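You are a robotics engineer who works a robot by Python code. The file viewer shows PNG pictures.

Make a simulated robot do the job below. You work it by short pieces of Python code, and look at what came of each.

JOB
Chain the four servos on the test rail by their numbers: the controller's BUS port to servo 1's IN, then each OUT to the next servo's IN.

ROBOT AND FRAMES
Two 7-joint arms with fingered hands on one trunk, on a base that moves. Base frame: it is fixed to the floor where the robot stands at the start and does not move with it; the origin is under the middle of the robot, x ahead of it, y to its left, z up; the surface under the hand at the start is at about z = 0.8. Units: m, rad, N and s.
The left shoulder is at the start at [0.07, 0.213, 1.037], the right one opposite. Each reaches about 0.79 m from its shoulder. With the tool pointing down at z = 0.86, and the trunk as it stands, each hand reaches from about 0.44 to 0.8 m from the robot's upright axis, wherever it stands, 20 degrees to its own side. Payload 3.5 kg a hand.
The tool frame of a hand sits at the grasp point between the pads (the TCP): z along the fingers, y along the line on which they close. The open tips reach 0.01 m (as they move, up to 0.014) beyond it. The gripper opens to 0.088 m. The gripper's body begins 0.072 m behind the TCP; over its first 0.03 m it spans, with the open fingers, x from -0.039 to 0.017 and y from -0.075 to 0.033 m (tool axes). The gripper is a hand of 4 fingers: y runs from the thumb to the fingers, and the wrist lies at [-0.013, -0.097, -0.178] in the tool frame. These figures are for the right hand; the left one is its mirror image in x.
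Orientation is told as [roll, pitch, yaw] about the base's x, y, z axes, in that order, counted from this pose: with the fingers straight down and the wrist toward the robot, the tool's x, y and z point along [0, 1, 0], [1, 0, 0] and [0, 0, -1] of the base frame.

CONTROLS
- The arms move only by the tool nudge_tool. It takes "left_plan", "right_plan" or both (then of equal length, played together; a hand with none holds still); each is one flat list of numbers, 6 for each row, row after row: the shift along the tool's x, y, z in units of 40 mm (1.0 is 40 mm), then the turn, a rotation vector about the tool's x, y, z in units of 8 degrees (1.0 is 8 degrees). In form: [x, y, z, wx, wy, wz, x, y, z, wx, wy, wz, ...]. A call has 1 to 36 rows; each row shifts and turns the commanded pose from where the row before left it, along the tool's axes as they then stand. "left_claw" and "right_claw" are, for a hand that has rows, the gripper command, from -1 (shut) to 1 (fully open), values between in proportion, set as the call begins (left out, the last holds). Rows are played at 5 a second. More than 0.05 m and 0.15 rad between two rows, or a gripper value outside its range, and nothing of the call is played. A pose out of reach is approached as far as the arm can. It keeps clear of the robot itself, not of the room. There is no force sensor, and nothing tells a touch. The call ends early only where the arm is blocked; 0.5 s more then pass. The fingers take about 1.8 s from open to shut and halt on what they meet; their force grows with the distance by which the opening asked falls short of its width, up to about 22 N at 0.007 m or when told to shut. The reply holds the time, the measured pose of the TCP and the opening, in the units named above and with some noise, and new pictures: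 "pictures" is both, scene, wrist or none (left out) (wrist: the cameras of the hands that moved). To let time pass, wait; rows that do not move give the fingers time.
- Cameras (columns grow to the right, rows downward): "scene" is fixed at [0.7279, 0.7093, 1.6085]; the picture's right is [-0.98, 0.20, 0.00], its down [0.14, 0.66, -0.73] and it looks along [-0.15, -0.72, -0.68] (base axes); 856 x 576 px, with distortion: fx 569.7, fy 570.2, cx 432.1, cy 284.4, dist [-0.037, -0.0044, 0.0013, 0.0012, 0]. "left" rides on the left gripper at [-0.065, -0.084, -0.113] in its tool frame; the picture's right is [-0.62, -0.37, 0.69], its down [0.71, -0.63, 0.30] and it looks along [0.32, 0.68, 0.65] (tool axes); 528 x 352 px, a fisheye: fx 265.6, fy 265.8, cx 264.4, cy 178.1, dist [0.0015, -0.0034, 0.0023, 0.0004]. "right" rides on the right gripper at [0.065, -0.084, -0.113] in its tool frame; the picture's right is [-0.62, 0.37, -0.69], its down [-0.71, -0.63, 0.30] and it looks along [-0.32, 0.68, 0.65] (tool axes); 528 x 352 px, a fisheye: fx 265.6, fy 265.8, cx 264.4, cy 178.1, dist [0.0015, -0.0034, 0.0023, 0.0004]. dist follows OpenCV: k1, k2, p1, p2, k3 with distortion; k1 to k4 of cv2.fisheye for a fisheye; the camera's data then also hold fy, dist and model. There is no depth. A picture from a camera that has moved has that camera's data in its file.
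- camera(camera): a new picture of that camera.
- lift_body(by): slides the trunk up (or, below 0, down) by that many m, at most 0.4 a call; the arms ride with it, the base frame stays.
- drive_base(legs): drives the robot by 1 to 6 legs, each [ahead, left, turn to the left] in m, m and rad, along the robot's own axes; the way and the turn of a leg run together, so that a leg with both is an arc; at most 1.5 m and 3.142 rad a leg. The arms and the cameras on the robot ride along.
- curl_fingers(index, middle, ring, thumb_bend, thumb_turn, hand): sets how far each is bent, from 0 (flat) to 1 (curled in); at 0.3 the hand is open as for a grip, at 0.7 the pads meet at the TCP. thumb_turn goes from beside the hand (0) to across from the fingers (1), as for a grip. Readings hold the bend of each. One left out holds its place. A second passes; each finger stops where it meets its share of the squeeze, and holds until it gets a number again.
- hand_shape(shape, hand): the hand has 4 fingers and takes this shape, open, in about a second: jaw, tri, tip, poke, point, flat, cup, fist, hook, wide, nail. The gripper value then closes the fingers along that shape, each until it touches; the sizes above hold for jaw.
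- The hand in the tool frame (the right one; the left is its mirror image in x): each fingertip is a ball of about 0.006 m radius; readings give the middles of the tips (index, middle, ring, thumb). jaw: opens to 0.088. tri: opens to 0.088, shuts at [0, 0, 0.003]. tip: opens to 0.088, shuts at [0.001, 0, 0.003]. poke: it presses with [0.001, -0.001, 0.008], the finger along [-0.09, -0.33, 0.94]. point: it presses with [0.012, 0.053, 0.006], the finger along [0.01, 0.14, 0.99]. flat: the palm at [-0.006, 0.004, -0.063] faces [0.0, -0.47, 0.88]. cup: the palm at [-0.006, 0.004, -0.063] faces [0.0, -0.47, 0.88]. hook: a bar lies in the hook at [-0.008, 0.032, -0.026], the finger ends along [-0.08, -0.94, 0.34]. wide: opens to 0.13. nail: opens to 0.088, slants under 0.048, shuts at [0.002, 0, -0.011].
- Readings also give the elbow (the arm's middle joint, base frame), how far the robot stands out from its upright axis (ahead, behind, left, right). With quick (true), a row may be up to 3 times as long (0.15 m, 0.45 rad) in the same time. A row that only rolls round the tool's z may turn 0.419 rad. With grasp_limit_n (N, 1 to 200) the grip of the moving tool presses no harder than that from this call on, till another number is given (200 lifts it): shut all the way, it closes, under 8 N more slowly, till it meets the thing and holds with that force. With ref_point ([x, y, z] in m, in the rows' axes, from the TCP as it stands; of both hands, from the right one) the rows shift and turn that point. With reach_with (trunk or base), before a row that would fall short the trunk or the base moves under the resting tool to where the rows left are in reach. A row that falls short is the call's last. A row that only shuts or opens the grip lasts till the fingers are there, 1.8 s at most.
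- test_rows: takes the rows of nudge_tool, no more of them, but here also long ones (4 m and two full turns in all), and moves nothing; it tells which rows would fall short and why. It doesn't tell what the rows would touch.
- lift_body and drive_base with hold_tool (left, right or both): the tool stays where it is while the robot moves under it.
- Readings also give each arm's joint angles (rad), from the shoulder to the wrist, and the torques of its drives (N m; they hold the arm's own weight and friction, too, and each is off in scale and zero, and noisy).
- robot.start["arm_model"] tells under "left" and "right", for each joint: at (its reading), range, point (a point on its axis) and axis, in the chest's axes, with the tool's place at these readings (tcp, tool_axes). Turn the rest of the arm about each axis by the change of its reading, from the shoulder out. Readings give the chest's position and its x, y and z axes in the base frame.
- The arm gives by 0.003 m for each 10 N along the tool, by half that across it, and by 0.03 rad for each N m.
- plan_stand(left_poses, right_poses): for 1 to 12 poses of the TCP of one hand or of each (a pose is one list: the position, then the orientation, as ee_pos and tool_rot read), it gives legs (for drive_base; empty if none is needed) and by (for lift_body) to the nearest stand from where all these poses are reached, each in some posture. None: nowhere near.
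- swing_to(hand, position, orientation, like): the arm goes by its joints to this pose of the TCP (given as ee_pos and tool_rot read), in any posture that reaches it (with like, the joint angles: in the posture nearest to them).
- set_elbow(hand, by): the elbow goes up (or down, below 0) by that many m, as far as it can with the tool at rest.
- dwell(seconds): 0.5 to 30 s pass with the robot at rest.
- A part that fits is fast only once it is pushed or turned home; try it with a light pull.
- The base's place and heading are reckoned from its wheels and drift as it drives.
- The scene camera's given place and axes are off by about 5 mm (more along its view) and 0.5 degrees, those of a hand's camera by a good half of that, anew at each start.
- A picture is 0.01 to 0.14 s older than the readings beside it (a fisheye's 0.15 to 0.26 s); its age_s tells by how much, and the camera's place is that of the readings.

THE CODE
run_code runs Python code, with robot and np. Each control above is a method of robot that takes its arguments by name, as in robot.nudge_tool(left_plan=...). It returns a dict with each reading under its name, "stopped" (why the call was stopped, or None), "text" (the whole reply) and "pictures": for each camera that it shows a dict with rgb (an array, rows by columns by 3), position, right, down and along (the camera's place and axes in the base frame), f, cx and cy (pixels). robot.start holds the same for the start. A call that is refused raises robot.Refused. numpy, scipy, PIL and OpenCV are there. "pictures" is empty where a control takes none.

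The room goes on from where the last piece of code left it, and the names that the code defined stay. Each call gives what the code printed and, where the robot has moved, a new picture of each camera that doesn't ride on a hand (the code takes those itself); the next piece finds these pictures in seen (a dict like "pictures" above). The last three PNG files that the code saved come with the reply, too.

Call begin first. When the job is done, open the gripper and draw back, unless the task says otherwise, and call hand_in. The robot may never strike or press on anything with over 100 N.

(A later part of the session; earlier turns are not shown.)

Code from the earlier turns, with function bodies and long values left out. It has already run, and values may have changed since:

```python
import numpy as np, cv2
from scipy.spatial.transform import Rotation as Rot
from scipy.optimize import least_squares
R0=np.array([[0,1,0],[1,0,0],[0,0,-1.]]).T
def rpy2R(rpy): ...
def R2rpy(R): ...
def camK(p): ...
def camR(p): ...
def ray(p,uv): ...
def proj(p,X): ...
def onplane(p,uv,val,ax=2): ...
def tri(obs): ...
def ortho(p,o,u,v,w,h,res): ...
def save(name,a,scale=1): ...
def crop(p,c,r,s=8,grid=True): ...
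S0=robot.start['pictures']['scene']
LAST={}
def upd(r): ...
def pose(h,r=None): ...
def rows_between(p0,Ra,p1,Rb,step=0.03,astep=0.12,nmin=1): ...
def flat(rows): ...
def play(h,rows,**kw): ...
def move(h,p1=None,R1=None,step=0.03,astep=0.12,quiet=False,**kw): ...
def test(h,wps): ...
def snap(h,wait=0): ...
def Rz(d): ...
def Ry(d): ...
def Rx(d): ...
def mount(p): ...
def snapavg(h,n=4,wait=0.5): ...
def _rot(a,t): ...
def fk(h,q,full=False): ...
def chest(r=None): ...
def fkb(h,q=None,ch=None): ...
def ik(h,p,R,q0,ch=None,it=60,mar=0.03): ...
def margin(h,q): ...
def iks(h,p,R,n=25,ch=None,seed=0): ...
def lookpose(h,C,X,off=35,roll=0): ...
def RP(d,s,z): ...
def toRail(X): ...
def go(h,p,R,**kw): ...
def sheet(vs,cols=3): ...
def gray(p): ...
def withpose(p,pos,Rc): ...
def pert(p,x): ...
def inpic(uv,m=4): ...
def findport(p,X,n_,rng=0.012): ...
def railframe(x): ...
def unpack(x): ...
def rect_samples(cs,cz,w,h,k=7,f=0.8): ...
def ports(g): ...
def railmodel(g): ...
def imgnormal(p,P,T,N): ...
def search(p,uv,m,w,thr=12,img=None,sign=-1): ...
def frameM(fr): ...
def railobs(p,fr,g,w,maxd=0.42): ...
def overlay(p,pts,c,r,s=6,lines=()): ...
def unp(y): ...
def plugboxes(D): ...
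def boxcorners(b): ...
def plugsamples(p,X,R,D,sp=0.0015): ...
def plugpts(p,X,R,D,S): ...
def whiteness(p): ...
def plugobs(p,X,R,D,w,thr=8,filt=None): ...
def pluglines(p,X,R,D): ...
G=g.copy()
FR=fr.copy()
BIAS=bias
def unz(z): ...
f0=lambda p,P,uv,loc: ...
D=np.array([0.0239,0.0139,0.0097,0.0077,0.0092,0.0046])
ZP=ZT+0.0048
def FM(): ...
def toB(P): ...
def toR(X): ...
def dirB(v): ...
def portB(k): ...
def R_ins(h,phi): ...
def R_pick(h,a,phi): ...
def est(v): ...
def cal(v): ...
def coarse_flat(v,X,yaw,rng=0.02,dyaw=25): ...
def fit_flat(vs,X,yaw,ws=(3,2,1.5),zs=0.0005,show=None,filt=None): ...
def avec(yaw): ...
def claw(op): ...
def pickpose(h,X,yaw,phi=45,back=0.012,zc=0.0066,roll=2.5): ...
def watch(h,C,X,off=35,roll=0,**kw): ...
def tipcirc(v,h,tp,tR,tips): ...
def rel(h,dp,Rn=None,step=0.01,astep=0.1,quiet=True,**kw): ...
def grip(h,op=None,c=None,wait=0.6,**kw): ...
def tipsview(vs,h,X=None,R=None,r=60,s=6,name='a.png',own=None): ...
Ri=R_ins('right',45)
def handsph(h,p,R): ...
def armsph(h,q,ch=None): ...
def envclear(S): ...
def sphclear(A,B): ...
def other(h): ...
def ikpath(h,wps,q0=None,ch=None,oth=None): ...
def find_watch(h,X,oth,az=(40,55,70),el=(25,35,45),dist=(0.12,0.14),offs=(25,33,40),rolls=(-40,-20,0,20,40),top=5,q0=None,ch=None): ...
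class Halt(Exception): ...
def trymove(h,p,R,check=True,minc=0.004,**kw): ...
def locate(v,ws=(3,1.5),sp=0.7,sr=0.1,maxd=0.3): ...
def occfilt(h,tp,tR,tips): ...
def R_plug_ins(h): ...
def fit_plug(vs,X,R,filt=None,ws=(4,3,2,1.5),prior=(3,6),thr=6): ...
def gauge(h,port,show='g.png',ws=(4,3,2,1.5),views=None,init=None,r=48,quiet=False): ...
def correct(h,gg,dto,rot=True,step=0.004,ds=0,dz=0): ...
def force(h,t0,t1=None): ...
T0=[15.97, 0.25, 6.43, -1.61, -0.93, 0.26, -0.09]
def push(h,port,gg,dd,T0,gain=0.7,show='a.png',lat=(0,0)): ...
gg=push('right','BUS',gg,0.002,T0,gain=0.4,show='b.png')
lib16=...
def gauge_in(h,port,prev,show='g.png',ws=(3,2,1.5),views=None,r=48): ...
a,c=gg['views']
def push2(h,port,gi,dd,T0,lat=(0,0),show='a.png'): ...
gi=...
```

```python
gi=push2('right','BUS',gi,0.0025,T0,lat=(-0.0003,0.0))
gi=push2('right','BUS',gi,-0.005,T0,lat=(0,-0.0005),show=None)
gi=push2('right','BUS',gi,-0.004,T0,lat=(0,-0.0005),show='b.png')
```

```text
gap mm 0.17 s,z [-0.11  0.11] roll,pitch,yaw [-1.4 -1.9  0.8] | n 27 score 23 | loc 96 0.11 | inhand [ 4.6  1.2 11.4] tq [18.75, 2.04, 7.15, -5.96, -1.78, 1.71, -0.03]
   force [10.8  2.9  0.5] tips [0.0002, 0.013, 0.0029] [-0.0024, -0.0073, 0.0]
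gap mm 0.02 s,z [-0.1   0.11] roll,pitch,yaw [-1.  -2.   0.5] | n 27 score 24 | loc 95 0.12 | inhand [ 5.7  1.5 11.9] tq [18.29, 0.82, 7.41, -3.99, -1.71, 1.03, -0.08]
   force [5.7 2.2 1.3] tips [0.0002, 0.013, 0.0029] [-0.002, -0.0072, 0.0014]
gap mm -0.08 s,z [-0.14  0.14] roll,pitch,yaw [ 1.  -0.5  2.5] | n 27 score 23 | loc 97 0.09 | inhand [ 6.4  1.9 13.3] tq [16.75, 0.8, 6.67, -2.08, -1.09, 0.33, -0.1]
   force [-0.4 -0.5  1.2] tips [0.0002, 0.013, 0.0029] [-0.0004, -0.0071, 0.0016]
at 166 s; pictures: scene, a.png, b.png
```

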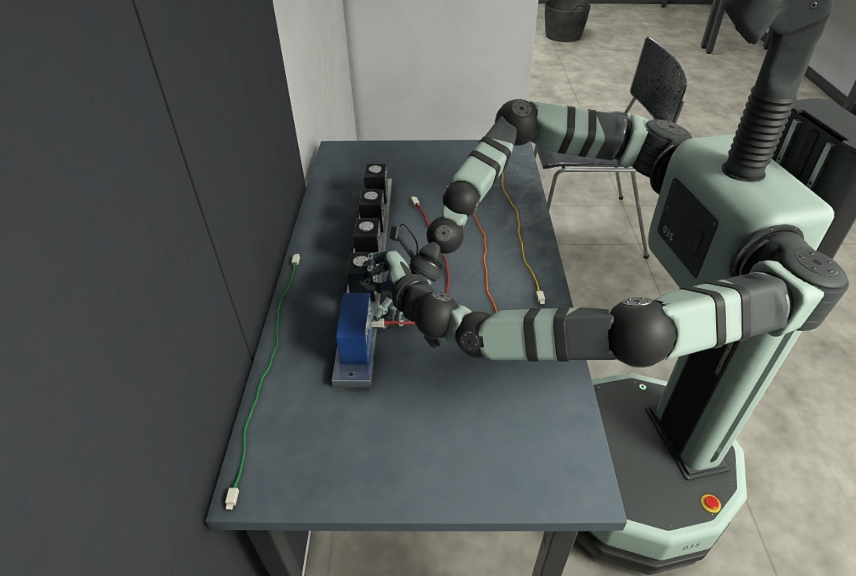

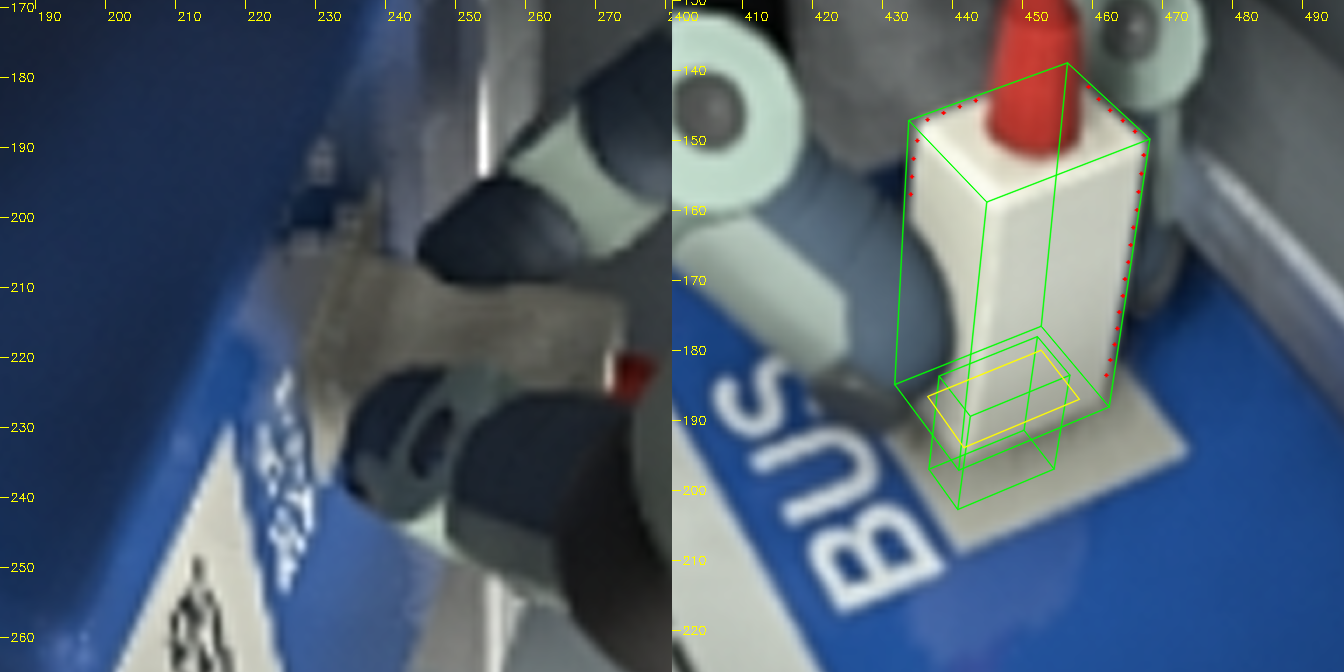

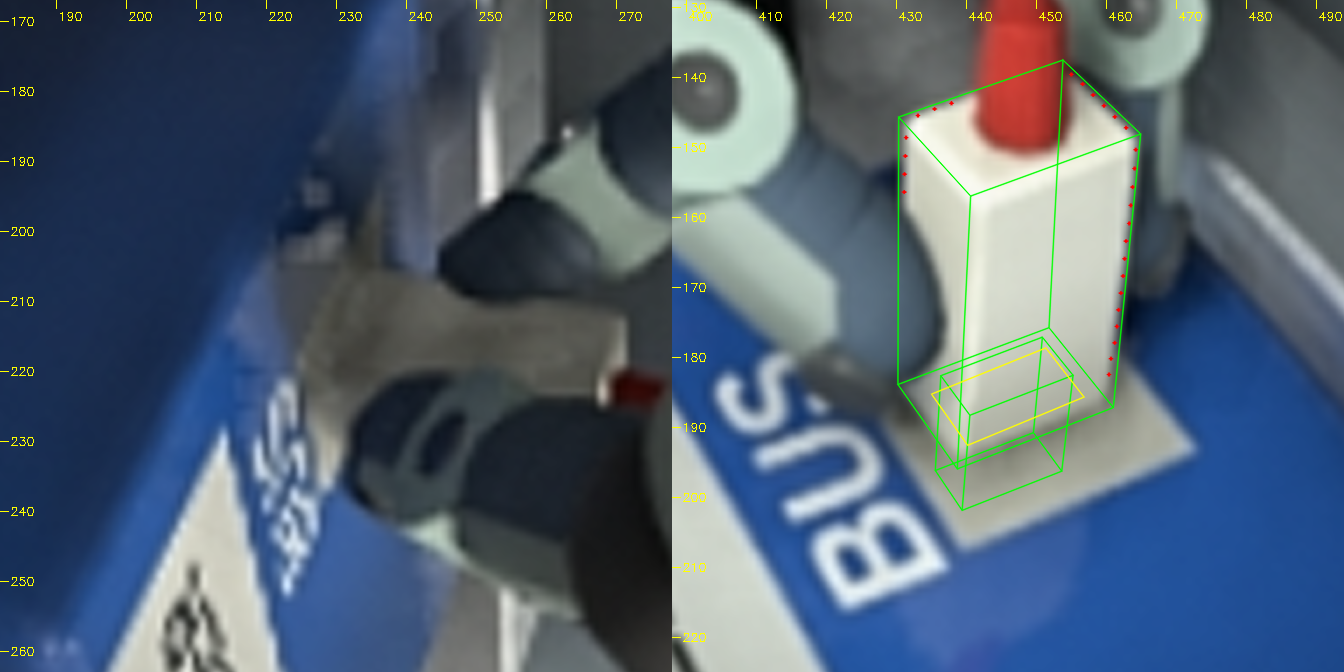

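```python
gi=push2('right','BUS',gi,-0.0025,T0,lat=(0.0005,-0.0007),show=None)
gi=push2('right','BUS',gi,0.003,T0,lat=(0.0,0),show=None)
print(toR(gi['tp']))
r=grip('right',0.028); print(r['right_opening'],r['right_fingertips'])
gi=gauge_in('right','BUS',gi,show='a.png')
a,c=gi['views'];save('b.png',np.hstack([a['rgb'],c['rgb']]),1.7)
```

```text
gap mm 0.30 s,z [-0.13  0.13] roll,pitch,yaw [-1.2 -0.7  1.1] | n 28 score 24 | loc 99 0.11 | inhand [ 7.1  2.  14.2] tq [16.58, -0.37, 6.65, -0.75, -0.88, -0.06, -0.11]
   force [-3.6 -1.4  1.4] tips [0.0014, 0.0117, 0.0038] [-0.0016, -0.0078, 0.0018]
gap mm 0.12 s,z [-0.13  0.16] roll,pitch,yaw [-0.1  1.4  0.8] | n 27 score 23 | loc 97 0.12 | inhand [ 6.6  2.  14.2] tq [16.97, -0.81, 7.31, -0.72, -1.36, -0.07, -0.15]
   force [-2.8  0.4  2. ] tips [0.0012, 0.0124, 0.0035] [-0.0016, -0.0078, 0.0018]
[-0.0147  0.0929  0.8497]
0.0293 [[0.0006, 0.0197, 0.003], [-0.0068, -0.0033, -0.0399], [-0.0206, -0.006, -0.0466], [-0.0008, -0.0205, 0.0021]]
gap mm 0.44 s,z [-0.17  0.27] roll,pitch,yaw [ 0.3  1.5 -0.9] | n 39 score 31 | loc 112 0.11 | inhand [ 7.   2.3 14.2] tq [16.17, 0.03, 6.38, -1.71, -0.97, 0.18, -0.08]
at 172 s; pictures: scene, a.png, b.png
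```

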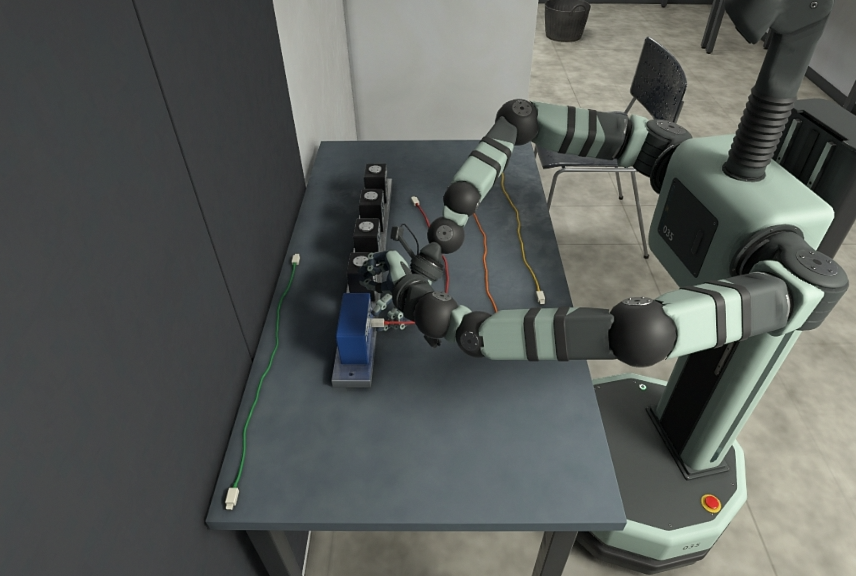

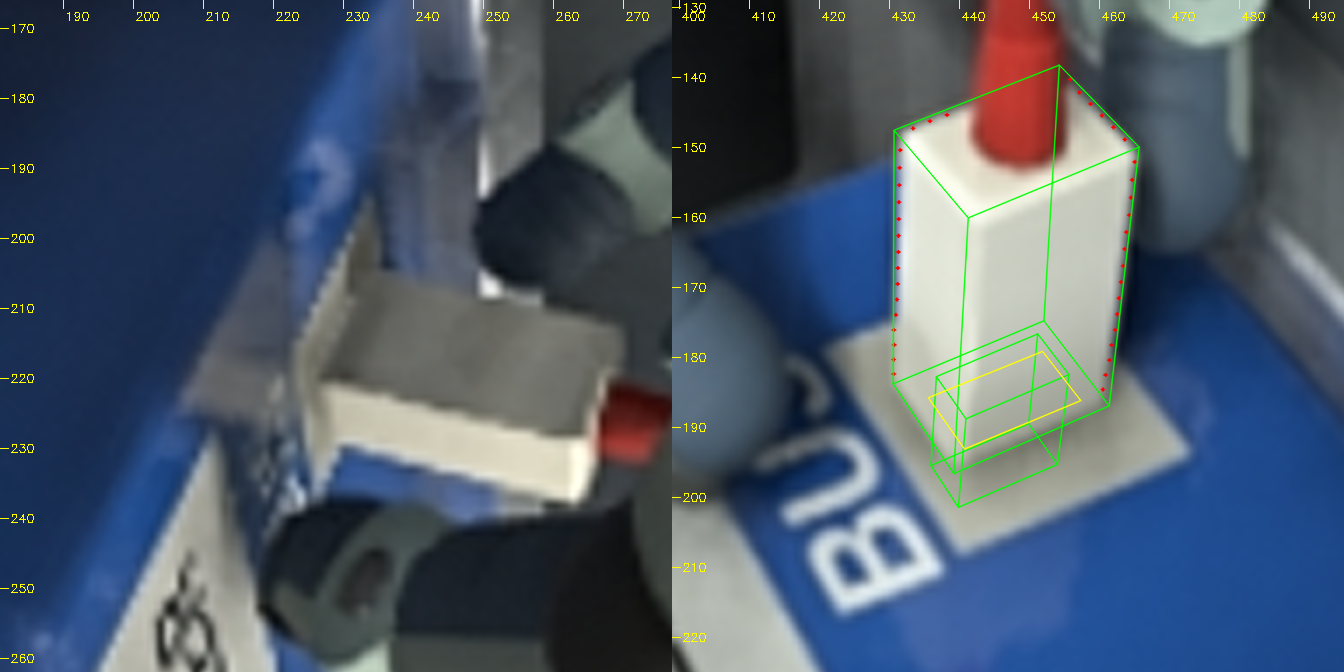

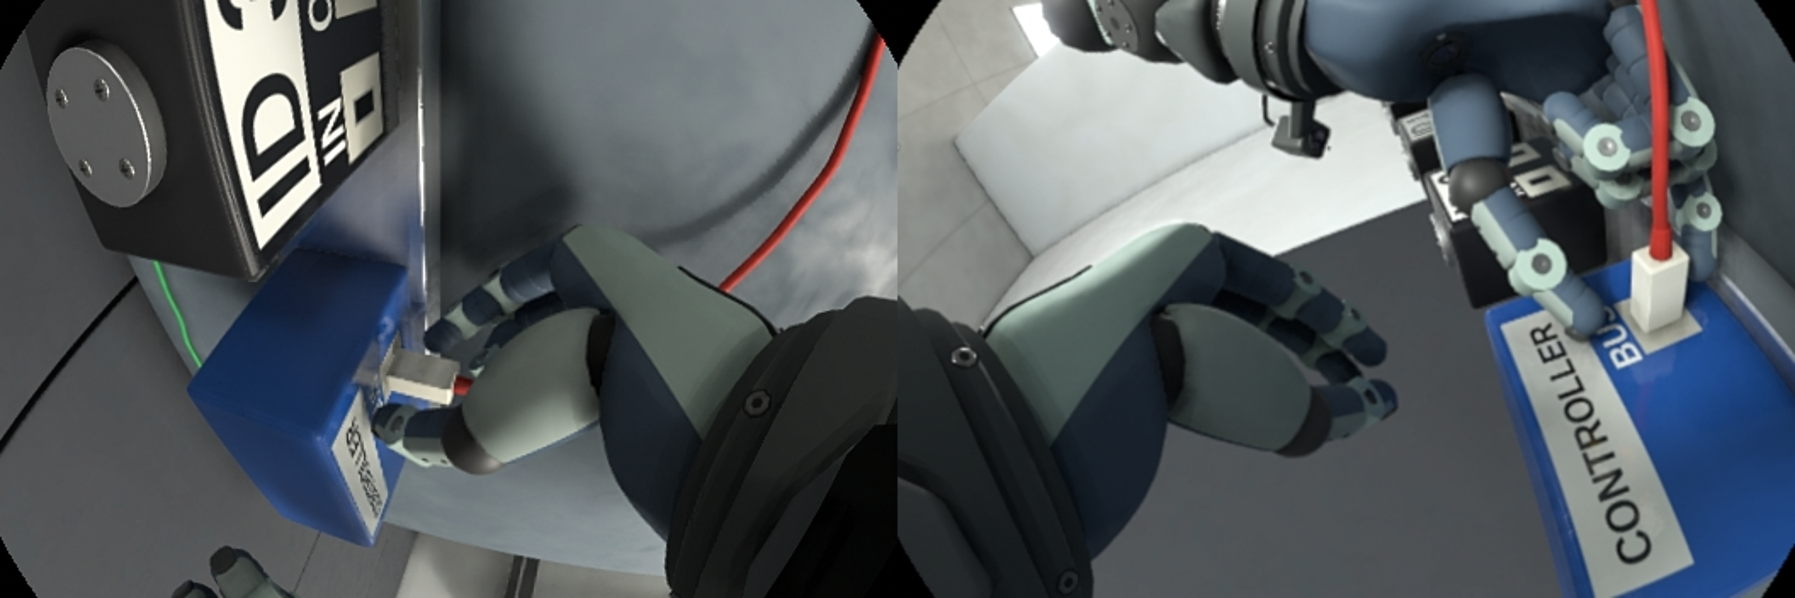

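```python
rel('right',dirB([-0.008,-0.022,0.0]),step=0.006)
rel('right',dirB([-0.004,-0.012,0.03]),step=0.01)
gi=gauge_in('right','BUS',gi,show='a.png')
rel('left',dirB([-0.06,0.06,0.08]),step=0.03)
rel('right',dirB([-0.03,-0.03,0.08]),step=0.02)
trymove('right',toB([-0.2,-0.2,1.02]),Rz(-12)@R0)
a=snapavg('right'); save('b.png',a['rgb'],2)
def topview(v,c=(-0.2,-0.15),w=0.9,hh=0.55,res=0.0008,z=0.803):
    im=ortho(v,toB([c[0],c[1],z]),-dirB([0,1,0]),-dirB([1,0,0]),w,hh,res)
    for s_ in np.arange(-0.7,0.5,0.1):
        x=int((c[1]+w/2-s_)/res); cv2.line(im,(x,0),(x,10),(255,255,0)); cv2.putText(im,'%.1f'%s_,(x+2,22),0,.45,(255,255,0))
    for d_ in np.arange(-0.5,0.3,0.1):
        y=int((c[0]+hh/2-d_)/res); cv2.line(im,(0,y),(10,y),(255,255,0)); cv2.putText(im,'%.1f'%d_,(12,y+4),0,.45,(255,255,0))
    return im
save('c.png',topview(cal(a)))
```

```text
gap mm 0.29 s,z [-0.16  0.24] roll,pitch,yaw [ 0.5  1.2 -0.4] | n 39 score 31 | loc 135 0.12 | inhand [-8.9 29.9 48.2] tq [15.57, 0.13, 6.63, -1.7, -0.97, 0.18, -0.1]
right at [ 0.4461 -0.286   1.0211] err mm [-0.9  0.1  1.1] deg [ 0.5  0.2 -0.3] open 0.0293 t 183.6
at 184 s; pictures: scene, a.png, b.png, c.png
```

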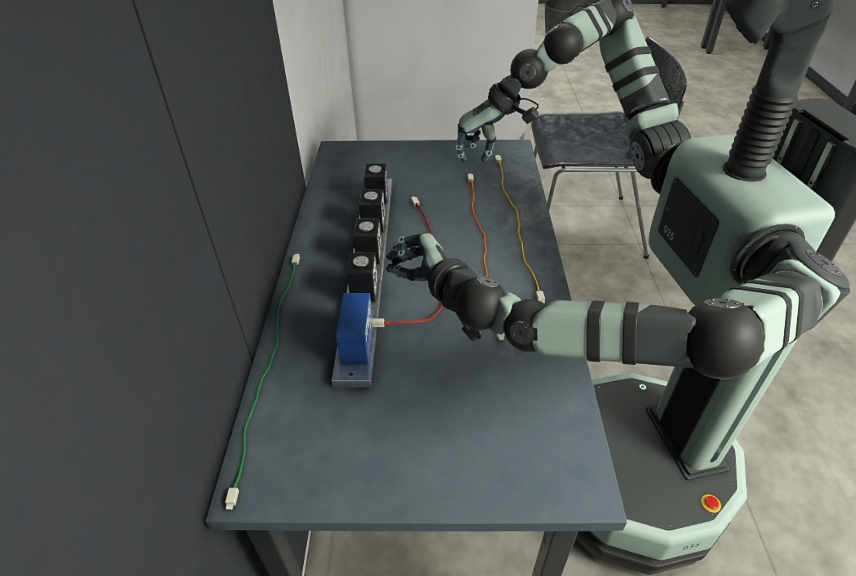

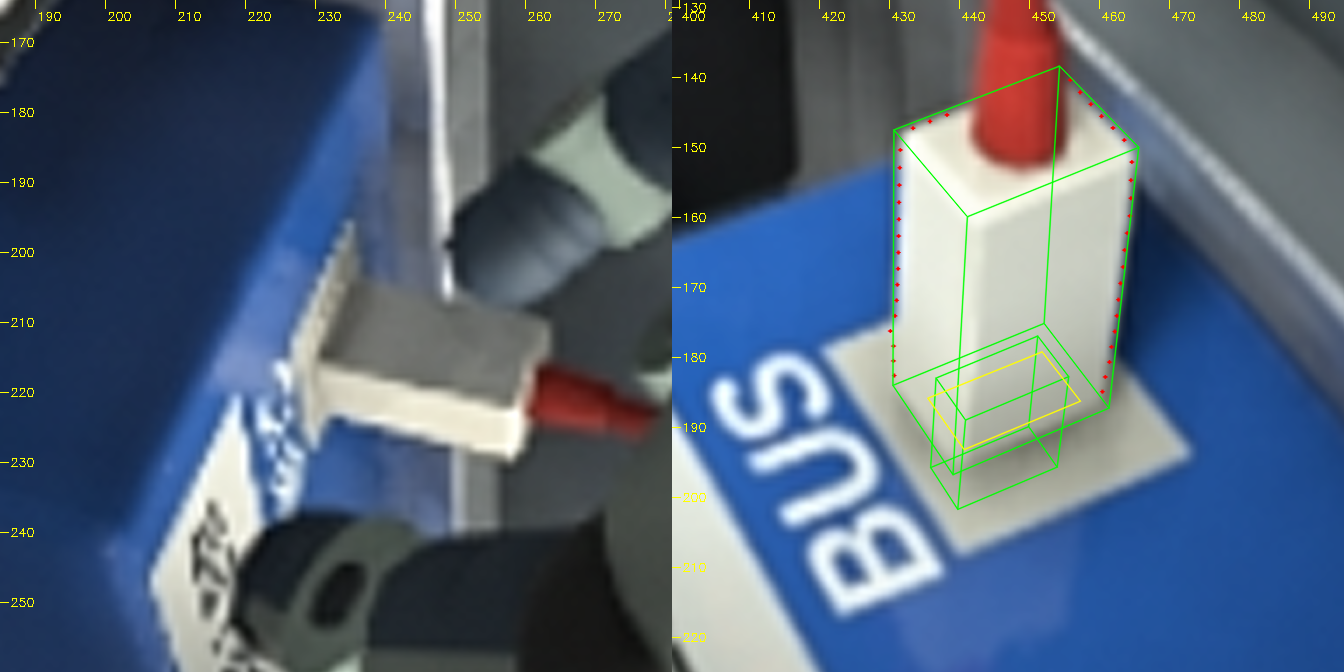

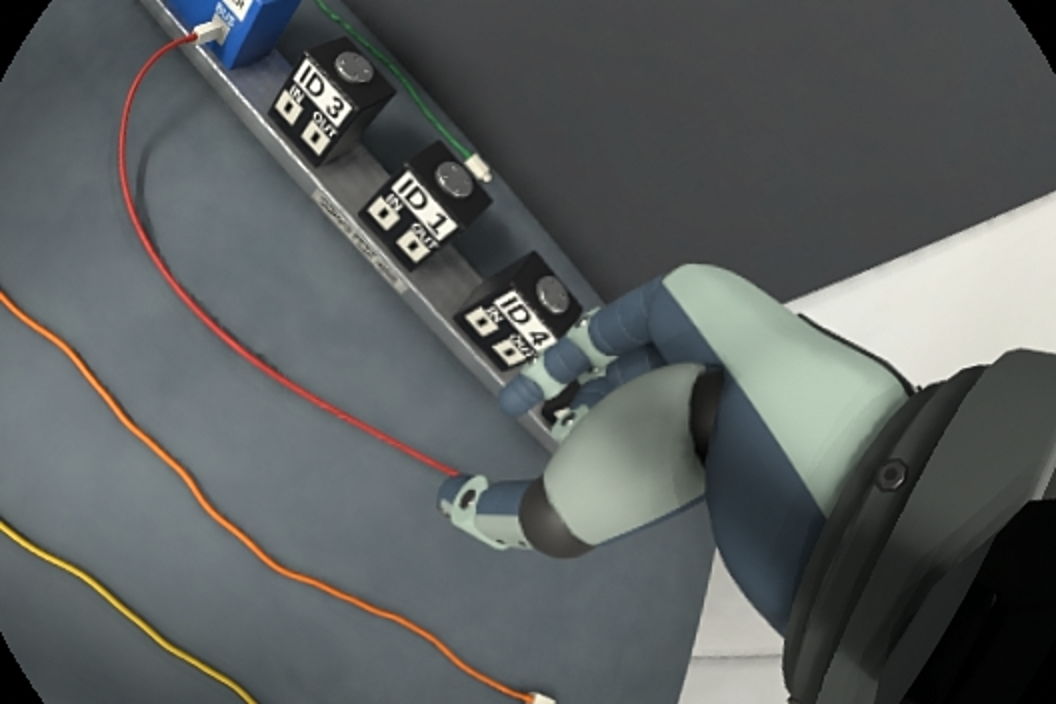

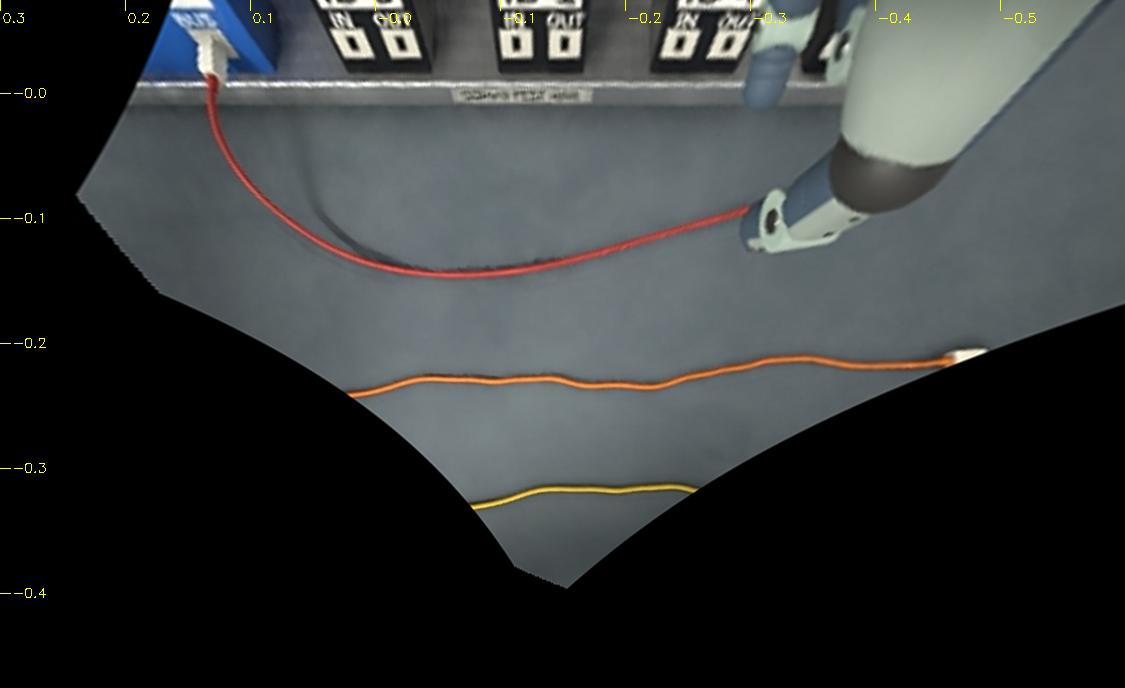

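```python
FR0=FR.copy()
def sceneR(uv,z=0.805):
    o,M=frameM(FR0); return (onplane(S0,uv,z)+[0.008,-0.013,0]-[o[0],o[1],0])@M
print(sceneR((415.5,202)))
def stand(d,s,hd=0,z=1.036): return (toB([d,s,z]),Rz(FR[3]+hd))
for st in [(-0.62,-0.2),(-0.62,-0.28),(-0.66,-0.25),(-0.6,-0.33)]:
    ch=stand(*st); print(st)
    p,R=pickpose('left',toB([-0.078,-0.365,ZP]),FR[3]-77)
    for nm,pp,RR in [('pick',p,R),('ins',portB('1IN')-dirB([.014,0,0]),R_ins('left',45)),('ins2',portB('2IN')-dirB([.014,0,0]),R_ins('left',45))]:
        o=iks('left',pp,RR,10,ch); print('  ',nm,[(round(x[0],2),x[1].round(2)) for x in o[:1]])
```

```text
[-0.0712 -0.3495  0.805 ]
(-0.62, -0.2)
   pick [(np.float64(0.48), array([1.6 , 0.08, 1.31, 1.6 , 0.66, 0.79, 0.2 ]))]
   ins [(np.float64(0.76), array([1.4 , 0.83, 1.61, 1.76, 0.58, 0.18, 1.55]))]
   ins2 [(np.float64(0.55), array([1.41, 0.15, 1.62, 1.39, 0.64, 0.46, 1.72]))]
(-0.62, -0.28)
   pick [(np.float64(0.7), array([ 1.24,  0.41,  1.73,  1.81,  0.67,  0.91, -0.28]))]
   ins [(np.float64(0.78), array([ 1.45,  1.01,  1.54,  1.74,  0.53, -0.  ,  1.47]))]
   ins2 [(np.float64(0.81), array([1.39, 0.4 , 1.64, 1.6 , 0.64, 0.42, 1.68]))]
(-0.66, -0.25)
   pick [(np.float64(0.69), array([ 1.29,  0.28,  1.69,  1.58,  0.6 ,  0.81, -0.34]))]
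   ins [(np.float64(0.94), array([ 1.78,  0.78,  1.  ,  1.58,  0.23, -0.09,  1.69]))]
   ins2 [(np.float64(0.65), array([1.41, 0.24, 1.63, 1.32, 0.62, 0.32, 1.62]))]
(-0.6, -0.33)
   pick [(np.float64(0.52), array([ 1.18,  0.59,  1.78,  1.99,  0.68,  0.91, -0.3 ]))]
   ins [(np.float64(0.75), array([ 1.24,  1.15,  1.82,  1.76,  0.64, -0.06,  1.35]))]
   ins2 [(np.float64(0.74), array([1.38, 0.59, 1.64, 1.77, 0.64, 0.41, 1.68]))]
at 184 s; pictures: none, as the robot has not moved
```

```python
lib17=r'''
def drive_to(d,s,hd=0):
    x,y,t=LAST['robot x, y, heading']; tgt=toB([d,s,0]); th=np.radians(FR[3]+hd)
    v=Rz(-np.degrees(th))@(tgt-[x,y,0]); legs=[]
    if abs(th-t)>0.01: legs.append([0,0,float(th-t)])
    else: v=Rz(-np.degrees(t))@(tgt-[x,y,0])
    legs.append([float(v[0]),float(v[1]),0])
    r=upd(robot.drive_base(legs=legs)); x,y,t=r['robot x, y, heading']
    print('stopped',r['stopped'],'robot',toR([x,y,0]),np.degrees(t)-FR[3]); return r
def reloc(vs,coarse=True):
    global FR
    cs=[cal(v) for v in vs]; fr=FR.copy(); s=ports(G)
    def full(x): return np.array([x[0],x[1],FR[2],x[2]])
    x=FR[[0,1,3]].copy()
    if coarse:
      for rng in (0.015,0.008):
        o,M=frameM(full(x)); ob=[]
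        for c in cs:
            for k in s:
                if np.linalg.norm(o+s[k]*M[:,1]-c['position'])>0.5: continue
                f=findport(c,o+s[k]*M[:,1],M[:,0],rng)
                if f and f[1]>0.75: ob.append((c,k,f[0]))
        def res(x_):
            o,M=frameM(full(x_)); return np.r_[np.ravel([(proj(c,o+s[k]*M[:,1])-uv) for c,k,uv in ob]),(x_-FR[[0,1,3]])/[.02,.02,2]]
        sol=least_squares(res,x,loss='soft_l1',x_scale=[1e-3,1e-3,.1]); x=sol.x
      print('coarse',len(ob),np.abs(sol.fun[:-3]).max().round(2))
    y=np.r_[x,np.zeros(6*len(cs))]; P0=railmodel(G)[0]
    for w in (2.5,1.5):
        OB=[railobs(pert(c,y[3+6*i:9+6*i]),full(y),G,w) for i,c in enumerate(cs)]
        def res(y):
            o,M=frameM(full(y)); P=P0@M.T+o
            r=np.concatenate([(np.sum((proj(pert(c,y[3+6*i:9+6*i]),P[OB[i][0]])-OB[i][1])*OB[i][2],1)+BIAS[c['cam']])/0.35 for i,c in enumerate(cs)])
            return np.r_[r/(1+r**2)**.4,y[3:]/np.tile([.6,.6,.6,.08,.08,.08],len(cs))]
        sol=least_squares(res,y,x_scale='jac',max_nfev=20); y=sol.x
    new=full(y); print('rail',new,'change',np.round((new-FR)*[1e3,1e3,1e3,1],2),[len(o[0]) for o in OB],'res %.2f'%(np.median(abs(sol.fun))*.52),y[3:].reshape(-1,6)[:,:3].round(1).tolist()); FR=new
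'''
open('lib17.py','w').write(lib17); exec(lib17)
print(toR(pose('left')[0]),toR(pose('right')[0]))
trymove('left',toB([-0.22,0.16,1.02]),Rz(-30)@R0)
drive_to(-0.63,-0.25)
a=snapavg('right');c=snapavg('left')
save('a.png',np.hstack([c['rgb'],a['rgb']]),1.7)
reloc([a,c])
```

```text
[-0.0541  0.1367  1.0238] [-0.2008 -0.2     1.0211]
left at [0.5002 0.0694 1.0215] err mm [-1.8 -0.8  1.5] deg [ 0.  -0.2  0.1] open 0.0061 t 187.9
stopped None robot [-0.6272 -0.2489  0.    ] 0.31611340253275166
coarse 11 1.43
rail [  0.6836  -0.1335   0.8459 -11.9765] change [-0.43 -1.67  0.   -0.03] [110, 327] res 0.13 [[0.4, -0.7, -0.4], [0.4, -0.2, -0.2]]
at 192 s; pictures: scene, a.png
```

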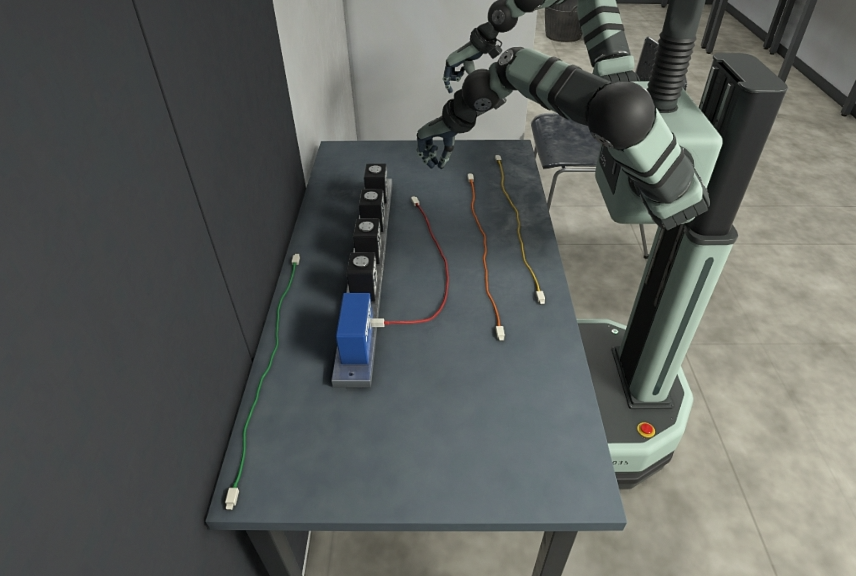

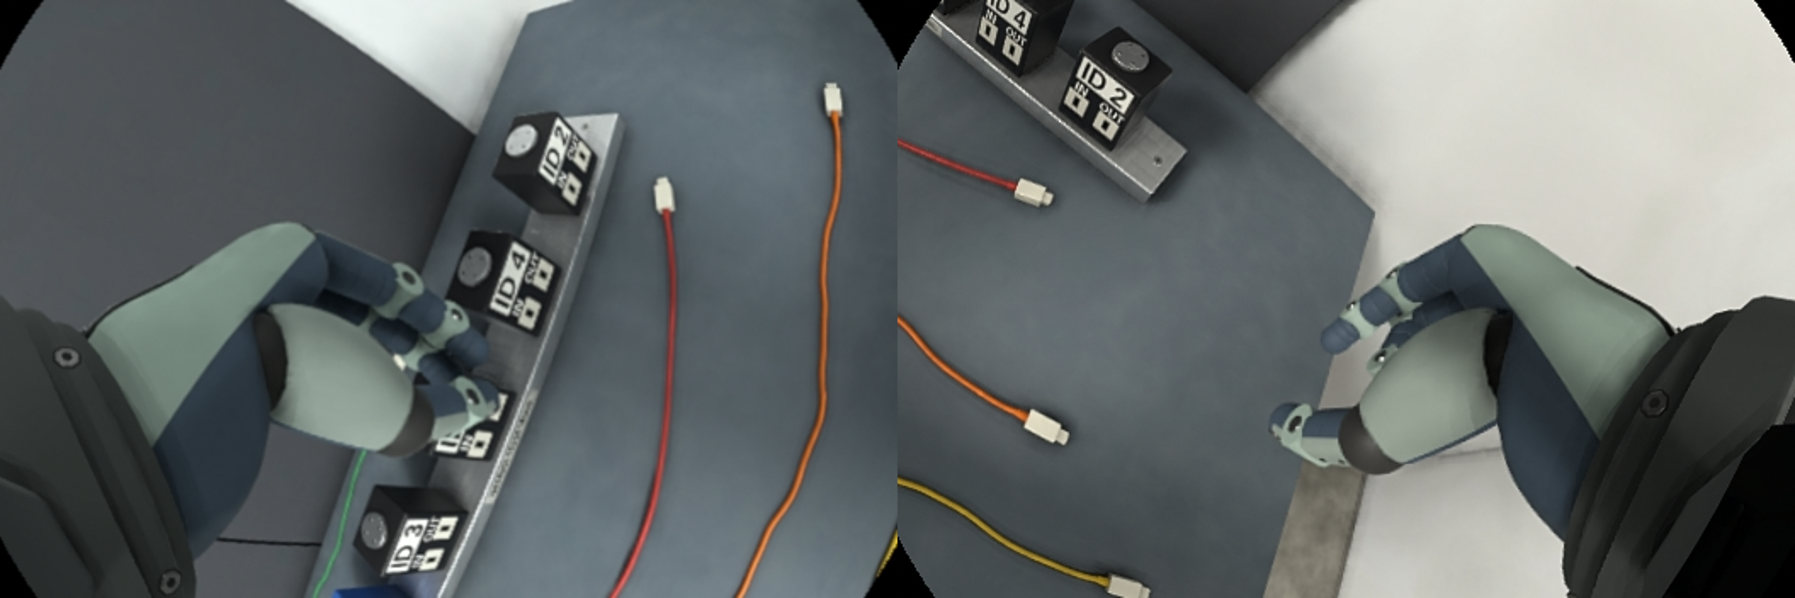

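```python
lib18=r'''
def findplug(vs,guessR,yawR,show='p.png',rng=0.025):
    cs=[cal(v) for v in vs]; b=coarse_flat(cs[0],toB([guessR[0],guessR[1],ZP]),FR[3]+yawR,rng); print('match %.2f'%b[0])
    return fit_flat(cs,b[1],b[2],show=show)
def hover(h,X,yaw,phi=45,back=0.0135,via=True,up=0.05):
    if LAST[h+'_shape']!='tip': upd(robot.hand_shape(shape='tip',hand=h))
    p,R=pickpose(h,X,yaw,phi,back,roll=1)
    if via: trymove(h,p+[0,0,0.13],R,**{h+'_claw':claw(0.024)})
    trymove(h,p+[0,0,up],R,**{h+'_claw':claw(0.024)})
    return p,R
def lower(h,X,yaw,phi=45,back=0.0135,show='p.png'):
    p,R=pickpose(h,X,yaw,phi,back,roll=1)
    a=snapavg(h,3); rel(h,p+[0,0,0.012]-est(a)[0],R,step=0.012)
    a=snapavg(h,3); tp,tR=est(a)
    X2,y2=fit_flat([cal(a)],X,yaw,zs=0.0002,show=show,filt=occfilt(h,tp,tR,a['tips']) if toR(X)[0]<0 else None)
    if np.linalg.norm(X2-X)>0.003 or abs(y2-yaw)>4: print('refit differs',X2-X,y2-yaw); X2,y2=X,yaw
    p,R=pickpose(h,X2,(y2+yaw)/2,phi,back,zc=0.0050,roll=1); print('to go',np.round((p-tp)*1e3,1))
    return p-tp,X2,y2
def pinch(h,dp,lift=0.035):
    t0=LAST[h+'_joint torques']
    rel(h,[dp[0],dp[1],dp[2]+0.005],step=0.005); upd(robot.dwell(seconds=0.5)); t0=LAST[h+'_joint torques']
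    rel(h,[0,0,-0.005],step=0.002); r=upd(robot.dwell(seconds=0.5)); print('down',toR(r[h+'_ee_pos']),'force',force(h,t0))
    r=grip(h,c=-1,grasp_limit_n=8); r=grip(h,c=-1,grasp_limit_n=200); print('open',r[h+'_opening'],r[h+'_fingertips'][0],r[h+'_fingertips'][3])
    a0=snapavg(h,2,0)
    rel(h,[0,0,lift],step=0.008); a=snapavg(h,3); print('open',LAST[h+'_opening'],LAST[h+'_fingertips'][0],LAST[h+'_fingertips'][3])
    c=proj(cal(a),est(a)[0]); save('q.png',np.hstack([crop(a0,c,50,6),crop(a,c,50,6)])); return a
'''
open('lib18.py','w').write(lib18); exec(lib18)
X,yaw=findplug([a,c],(-0.071,-0.357),-77,show='a.png')
trymove('right',toB([-0.2,-0.55,1.05]),pose('right')[1])
hover('left',X,yaw)
c=snapavg('left');save('b.png',c['rgb'],2)
```

```text
match 0.85
plug [ 0.5437 -0.4851  0.804 ] rail [-0.064  -0.3729  0.804 ] yaw -83.6 rel -71.6 n 111 res px 0.46
right at [ 0.3718 -0.6318  1.047 ] err mm [-2.1 -1.7 -3. ] deg [0. 0. 0.] open 0.0293 t 193.1
left at [ 0.5407 -0.4677  0.9379] err mm [-1.8  1.4 -0.9] deg [ 0.1 -0.1 -0.2] open 0.0232 t 196.8
left at [ 0.5451 -0.4706  0.8591] err mm [ 2.6 -1.5  0.3] deg [ 0.  -0.   0.1] open 0.0232 t 198.1
at 199 s; pictures: scene, a.png, b.png
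```

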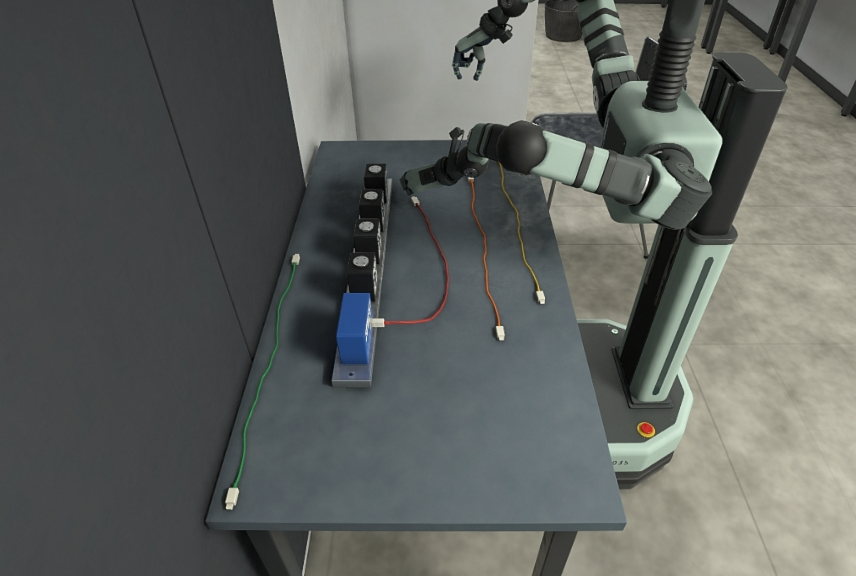

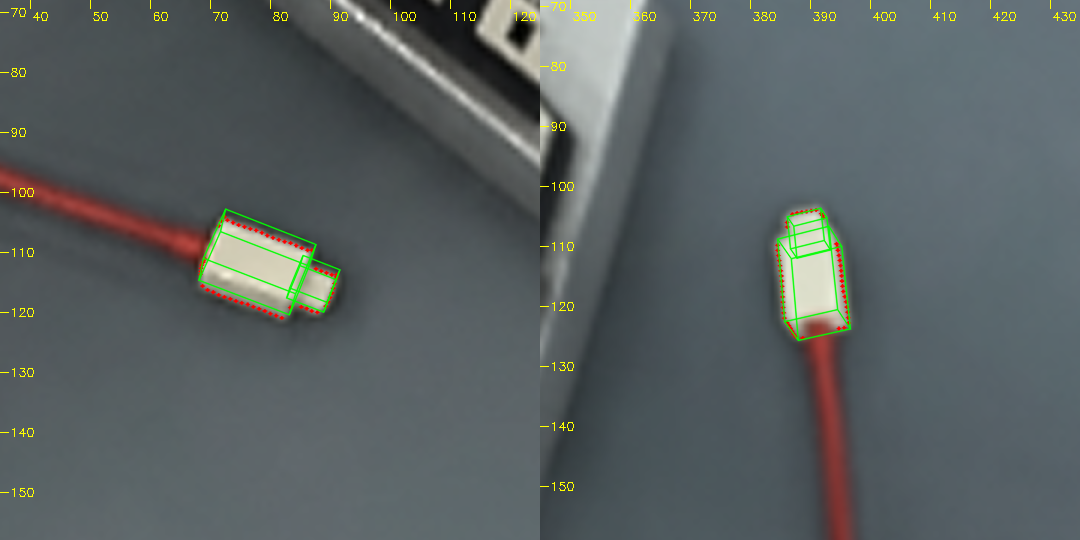

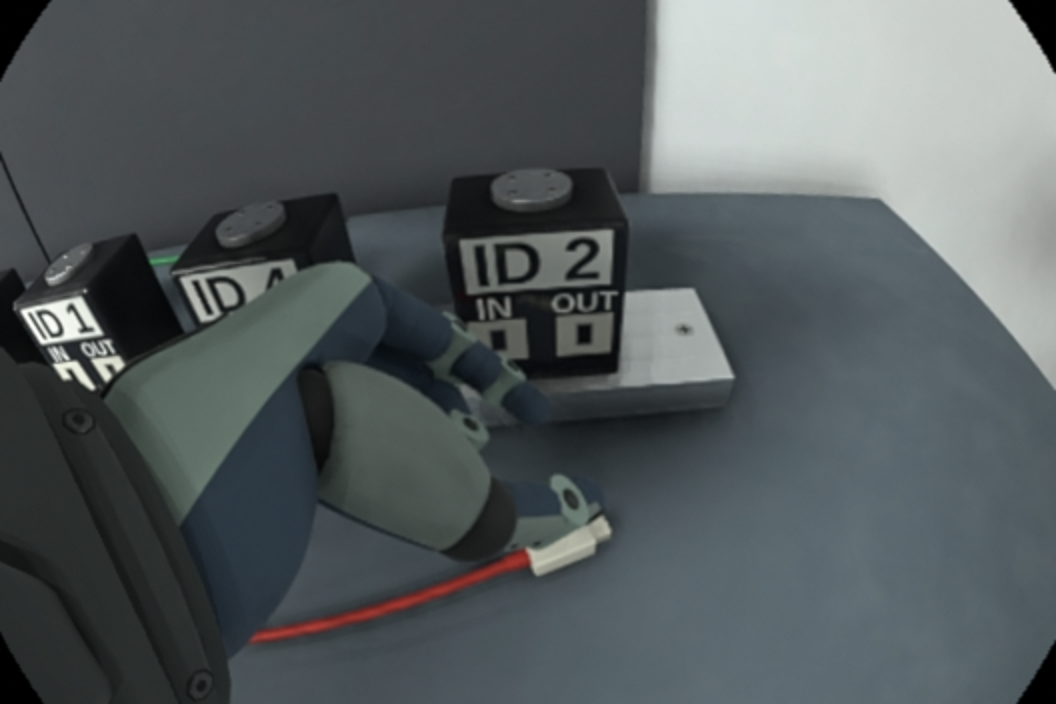

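```python
Xr_=toR(X)
oth=armsph('left',LAST['left_joint angles'])
ow=find_watch('right',Xr_,oth,az=(50,65,80),el=(30,40,50),dist=(0.16,0.19),top=4)
_,_,p,R,q,_,_=ow[0]
trymove('right',p+dirB([0,-0.04,0.06]),R);trymove('right',p,R)
a=snapavg('right')
ca,cc=locate(a)[0],locate(c)[0]
tp,tR=est(c)
X6,R6,OB,rs=fit_plug([ca,cc],X,Rz(yaw),occfilt('left',tp,tR,c['tips']),prior=(3,20))
print(toR(X6),Rot.from_matrix(R6).as_euler('xyz',degrees=True),rs)
save('a.png',np.hstack([overlay(v,[(ob[1],(255,0,0))],proj(v,X6-0.008*R6[:,0]),40,8,[(pluglines(v,X6,R6,D),(0,255,0))]) for v,ob in zip([ca,cc],OB)]))
save('b.png',a['rgb'],2)
```

```text
(80, 30, 0.19, 40, 0) [-0.039 -0.391  0.919] [ 1.69  0.73  0.91  1.1  -0.79 -1.1  -1.89] 0.027 0.037
(65, 30, 0.19, 40, 0) [-0.044 -0.397  0.919] [ 1.93  0.88  0.71  1.5  -0.57 -0.69 -2.11] 0.032 0.041
(80, 30, 0.19, 40, -20) [-0.071 -0.383  0.922] [ 1.83  0.76  0.76  1.26 -0.79 -1.12 -2.25] 0.054 0.034
(80, 30, 0.19, 33, 0) [-0.039 -0.39   0.9  ] [ 1.78  0.72  0.84  1.16 -0.58 -1.08 -2.05] 0.023 0.026
right at [ 0.5594 -0.5435  0.9814] err mm [3.1 3.5 2.6] deg [0.2 0.1 0.1] open 0.0292 t 203.6
right at [ 0.565  -0.5085  0.921 ] err mm [ 0.4 -0.7  2.2] deg [-0.3 -0.4  0. ] open 0.0292 t 204.7
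[-0.0648 -0.3723  0.8056] [ -0.6208  -0.5334 -83.5564] 0.2250634538265429
at 205 s; pictures: scene, a.png, b.png
```

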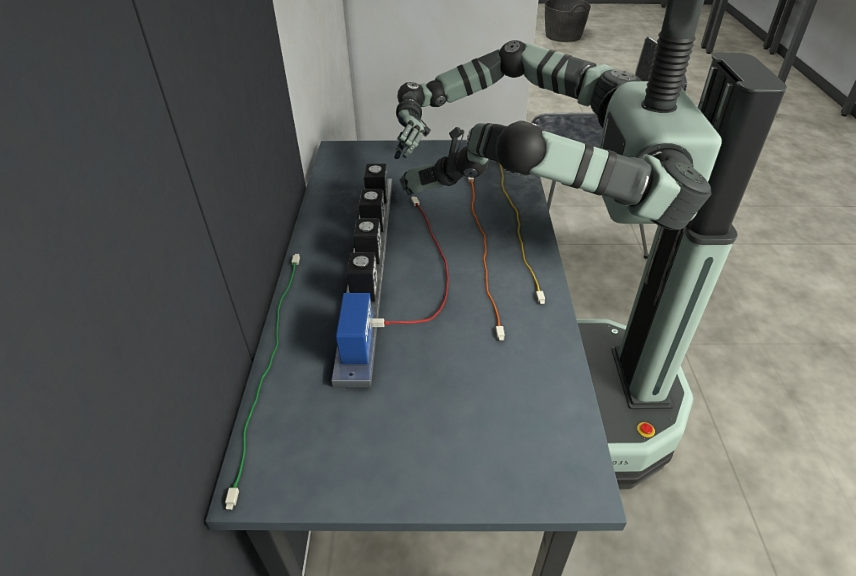

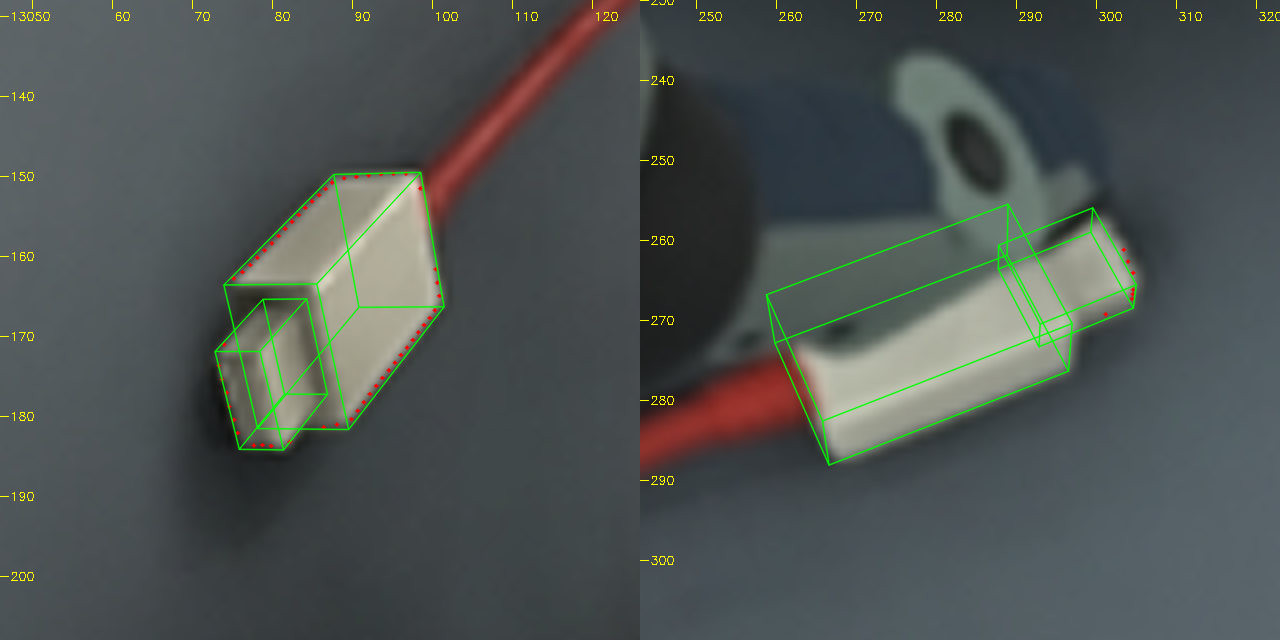

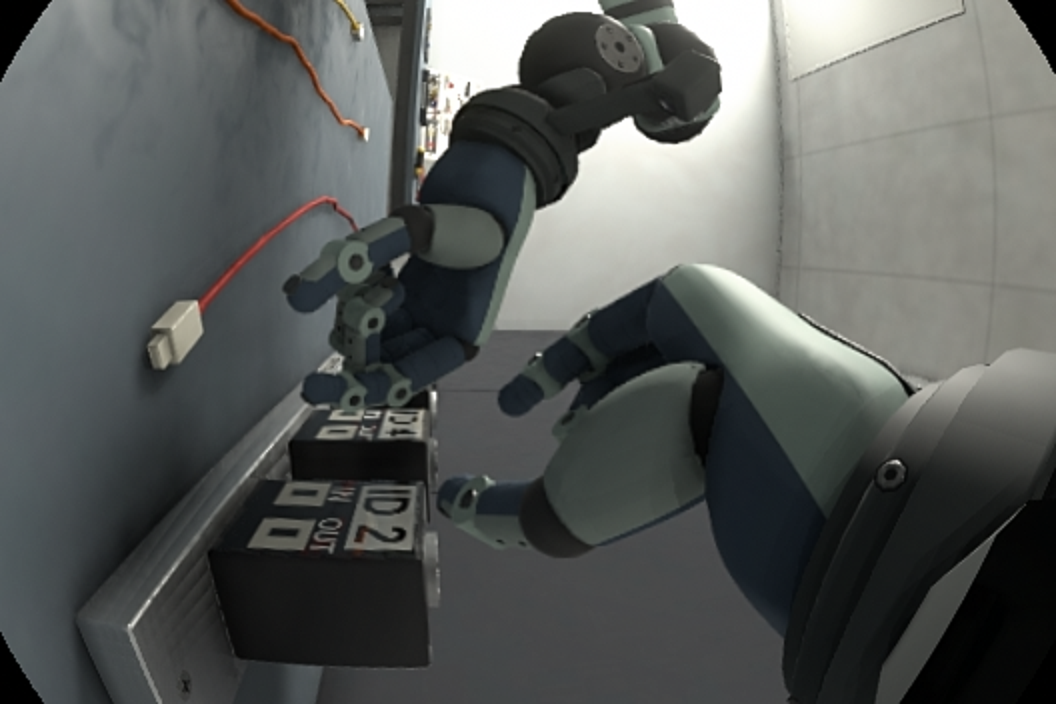

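```python
X=np.r_[X6[:2],ZP]
dp,X2,y2=lower('left',X,yaw,show='a.png')
c=pinch('left',dp)
a=snapavg('right',3,0); tipsview([c,a],'left',name='b.png')
```

```text
plug [ 0.5423 -0.4852  0.8048] rail [-0.0653 -0.3733  0.8048] yaw -83.1 rel -71.1 n 41 res px 0.2
to go [ -0.2  -0.9 -13.1]
down [-0.0701 -0.3575  0.81  ] force [-0.3  0.1 -1.7]
open 0.0101 [-0.0011, 0.0114, 0.0022] [-0.0025, -0.0098, 0.0018]
open 0.011 [-0.0011, 0.0114, 0.0022] [-0.0019, -0.0111, 0.0021]
at 216 s; pictures: scene, a.png, q.png, b.png
```

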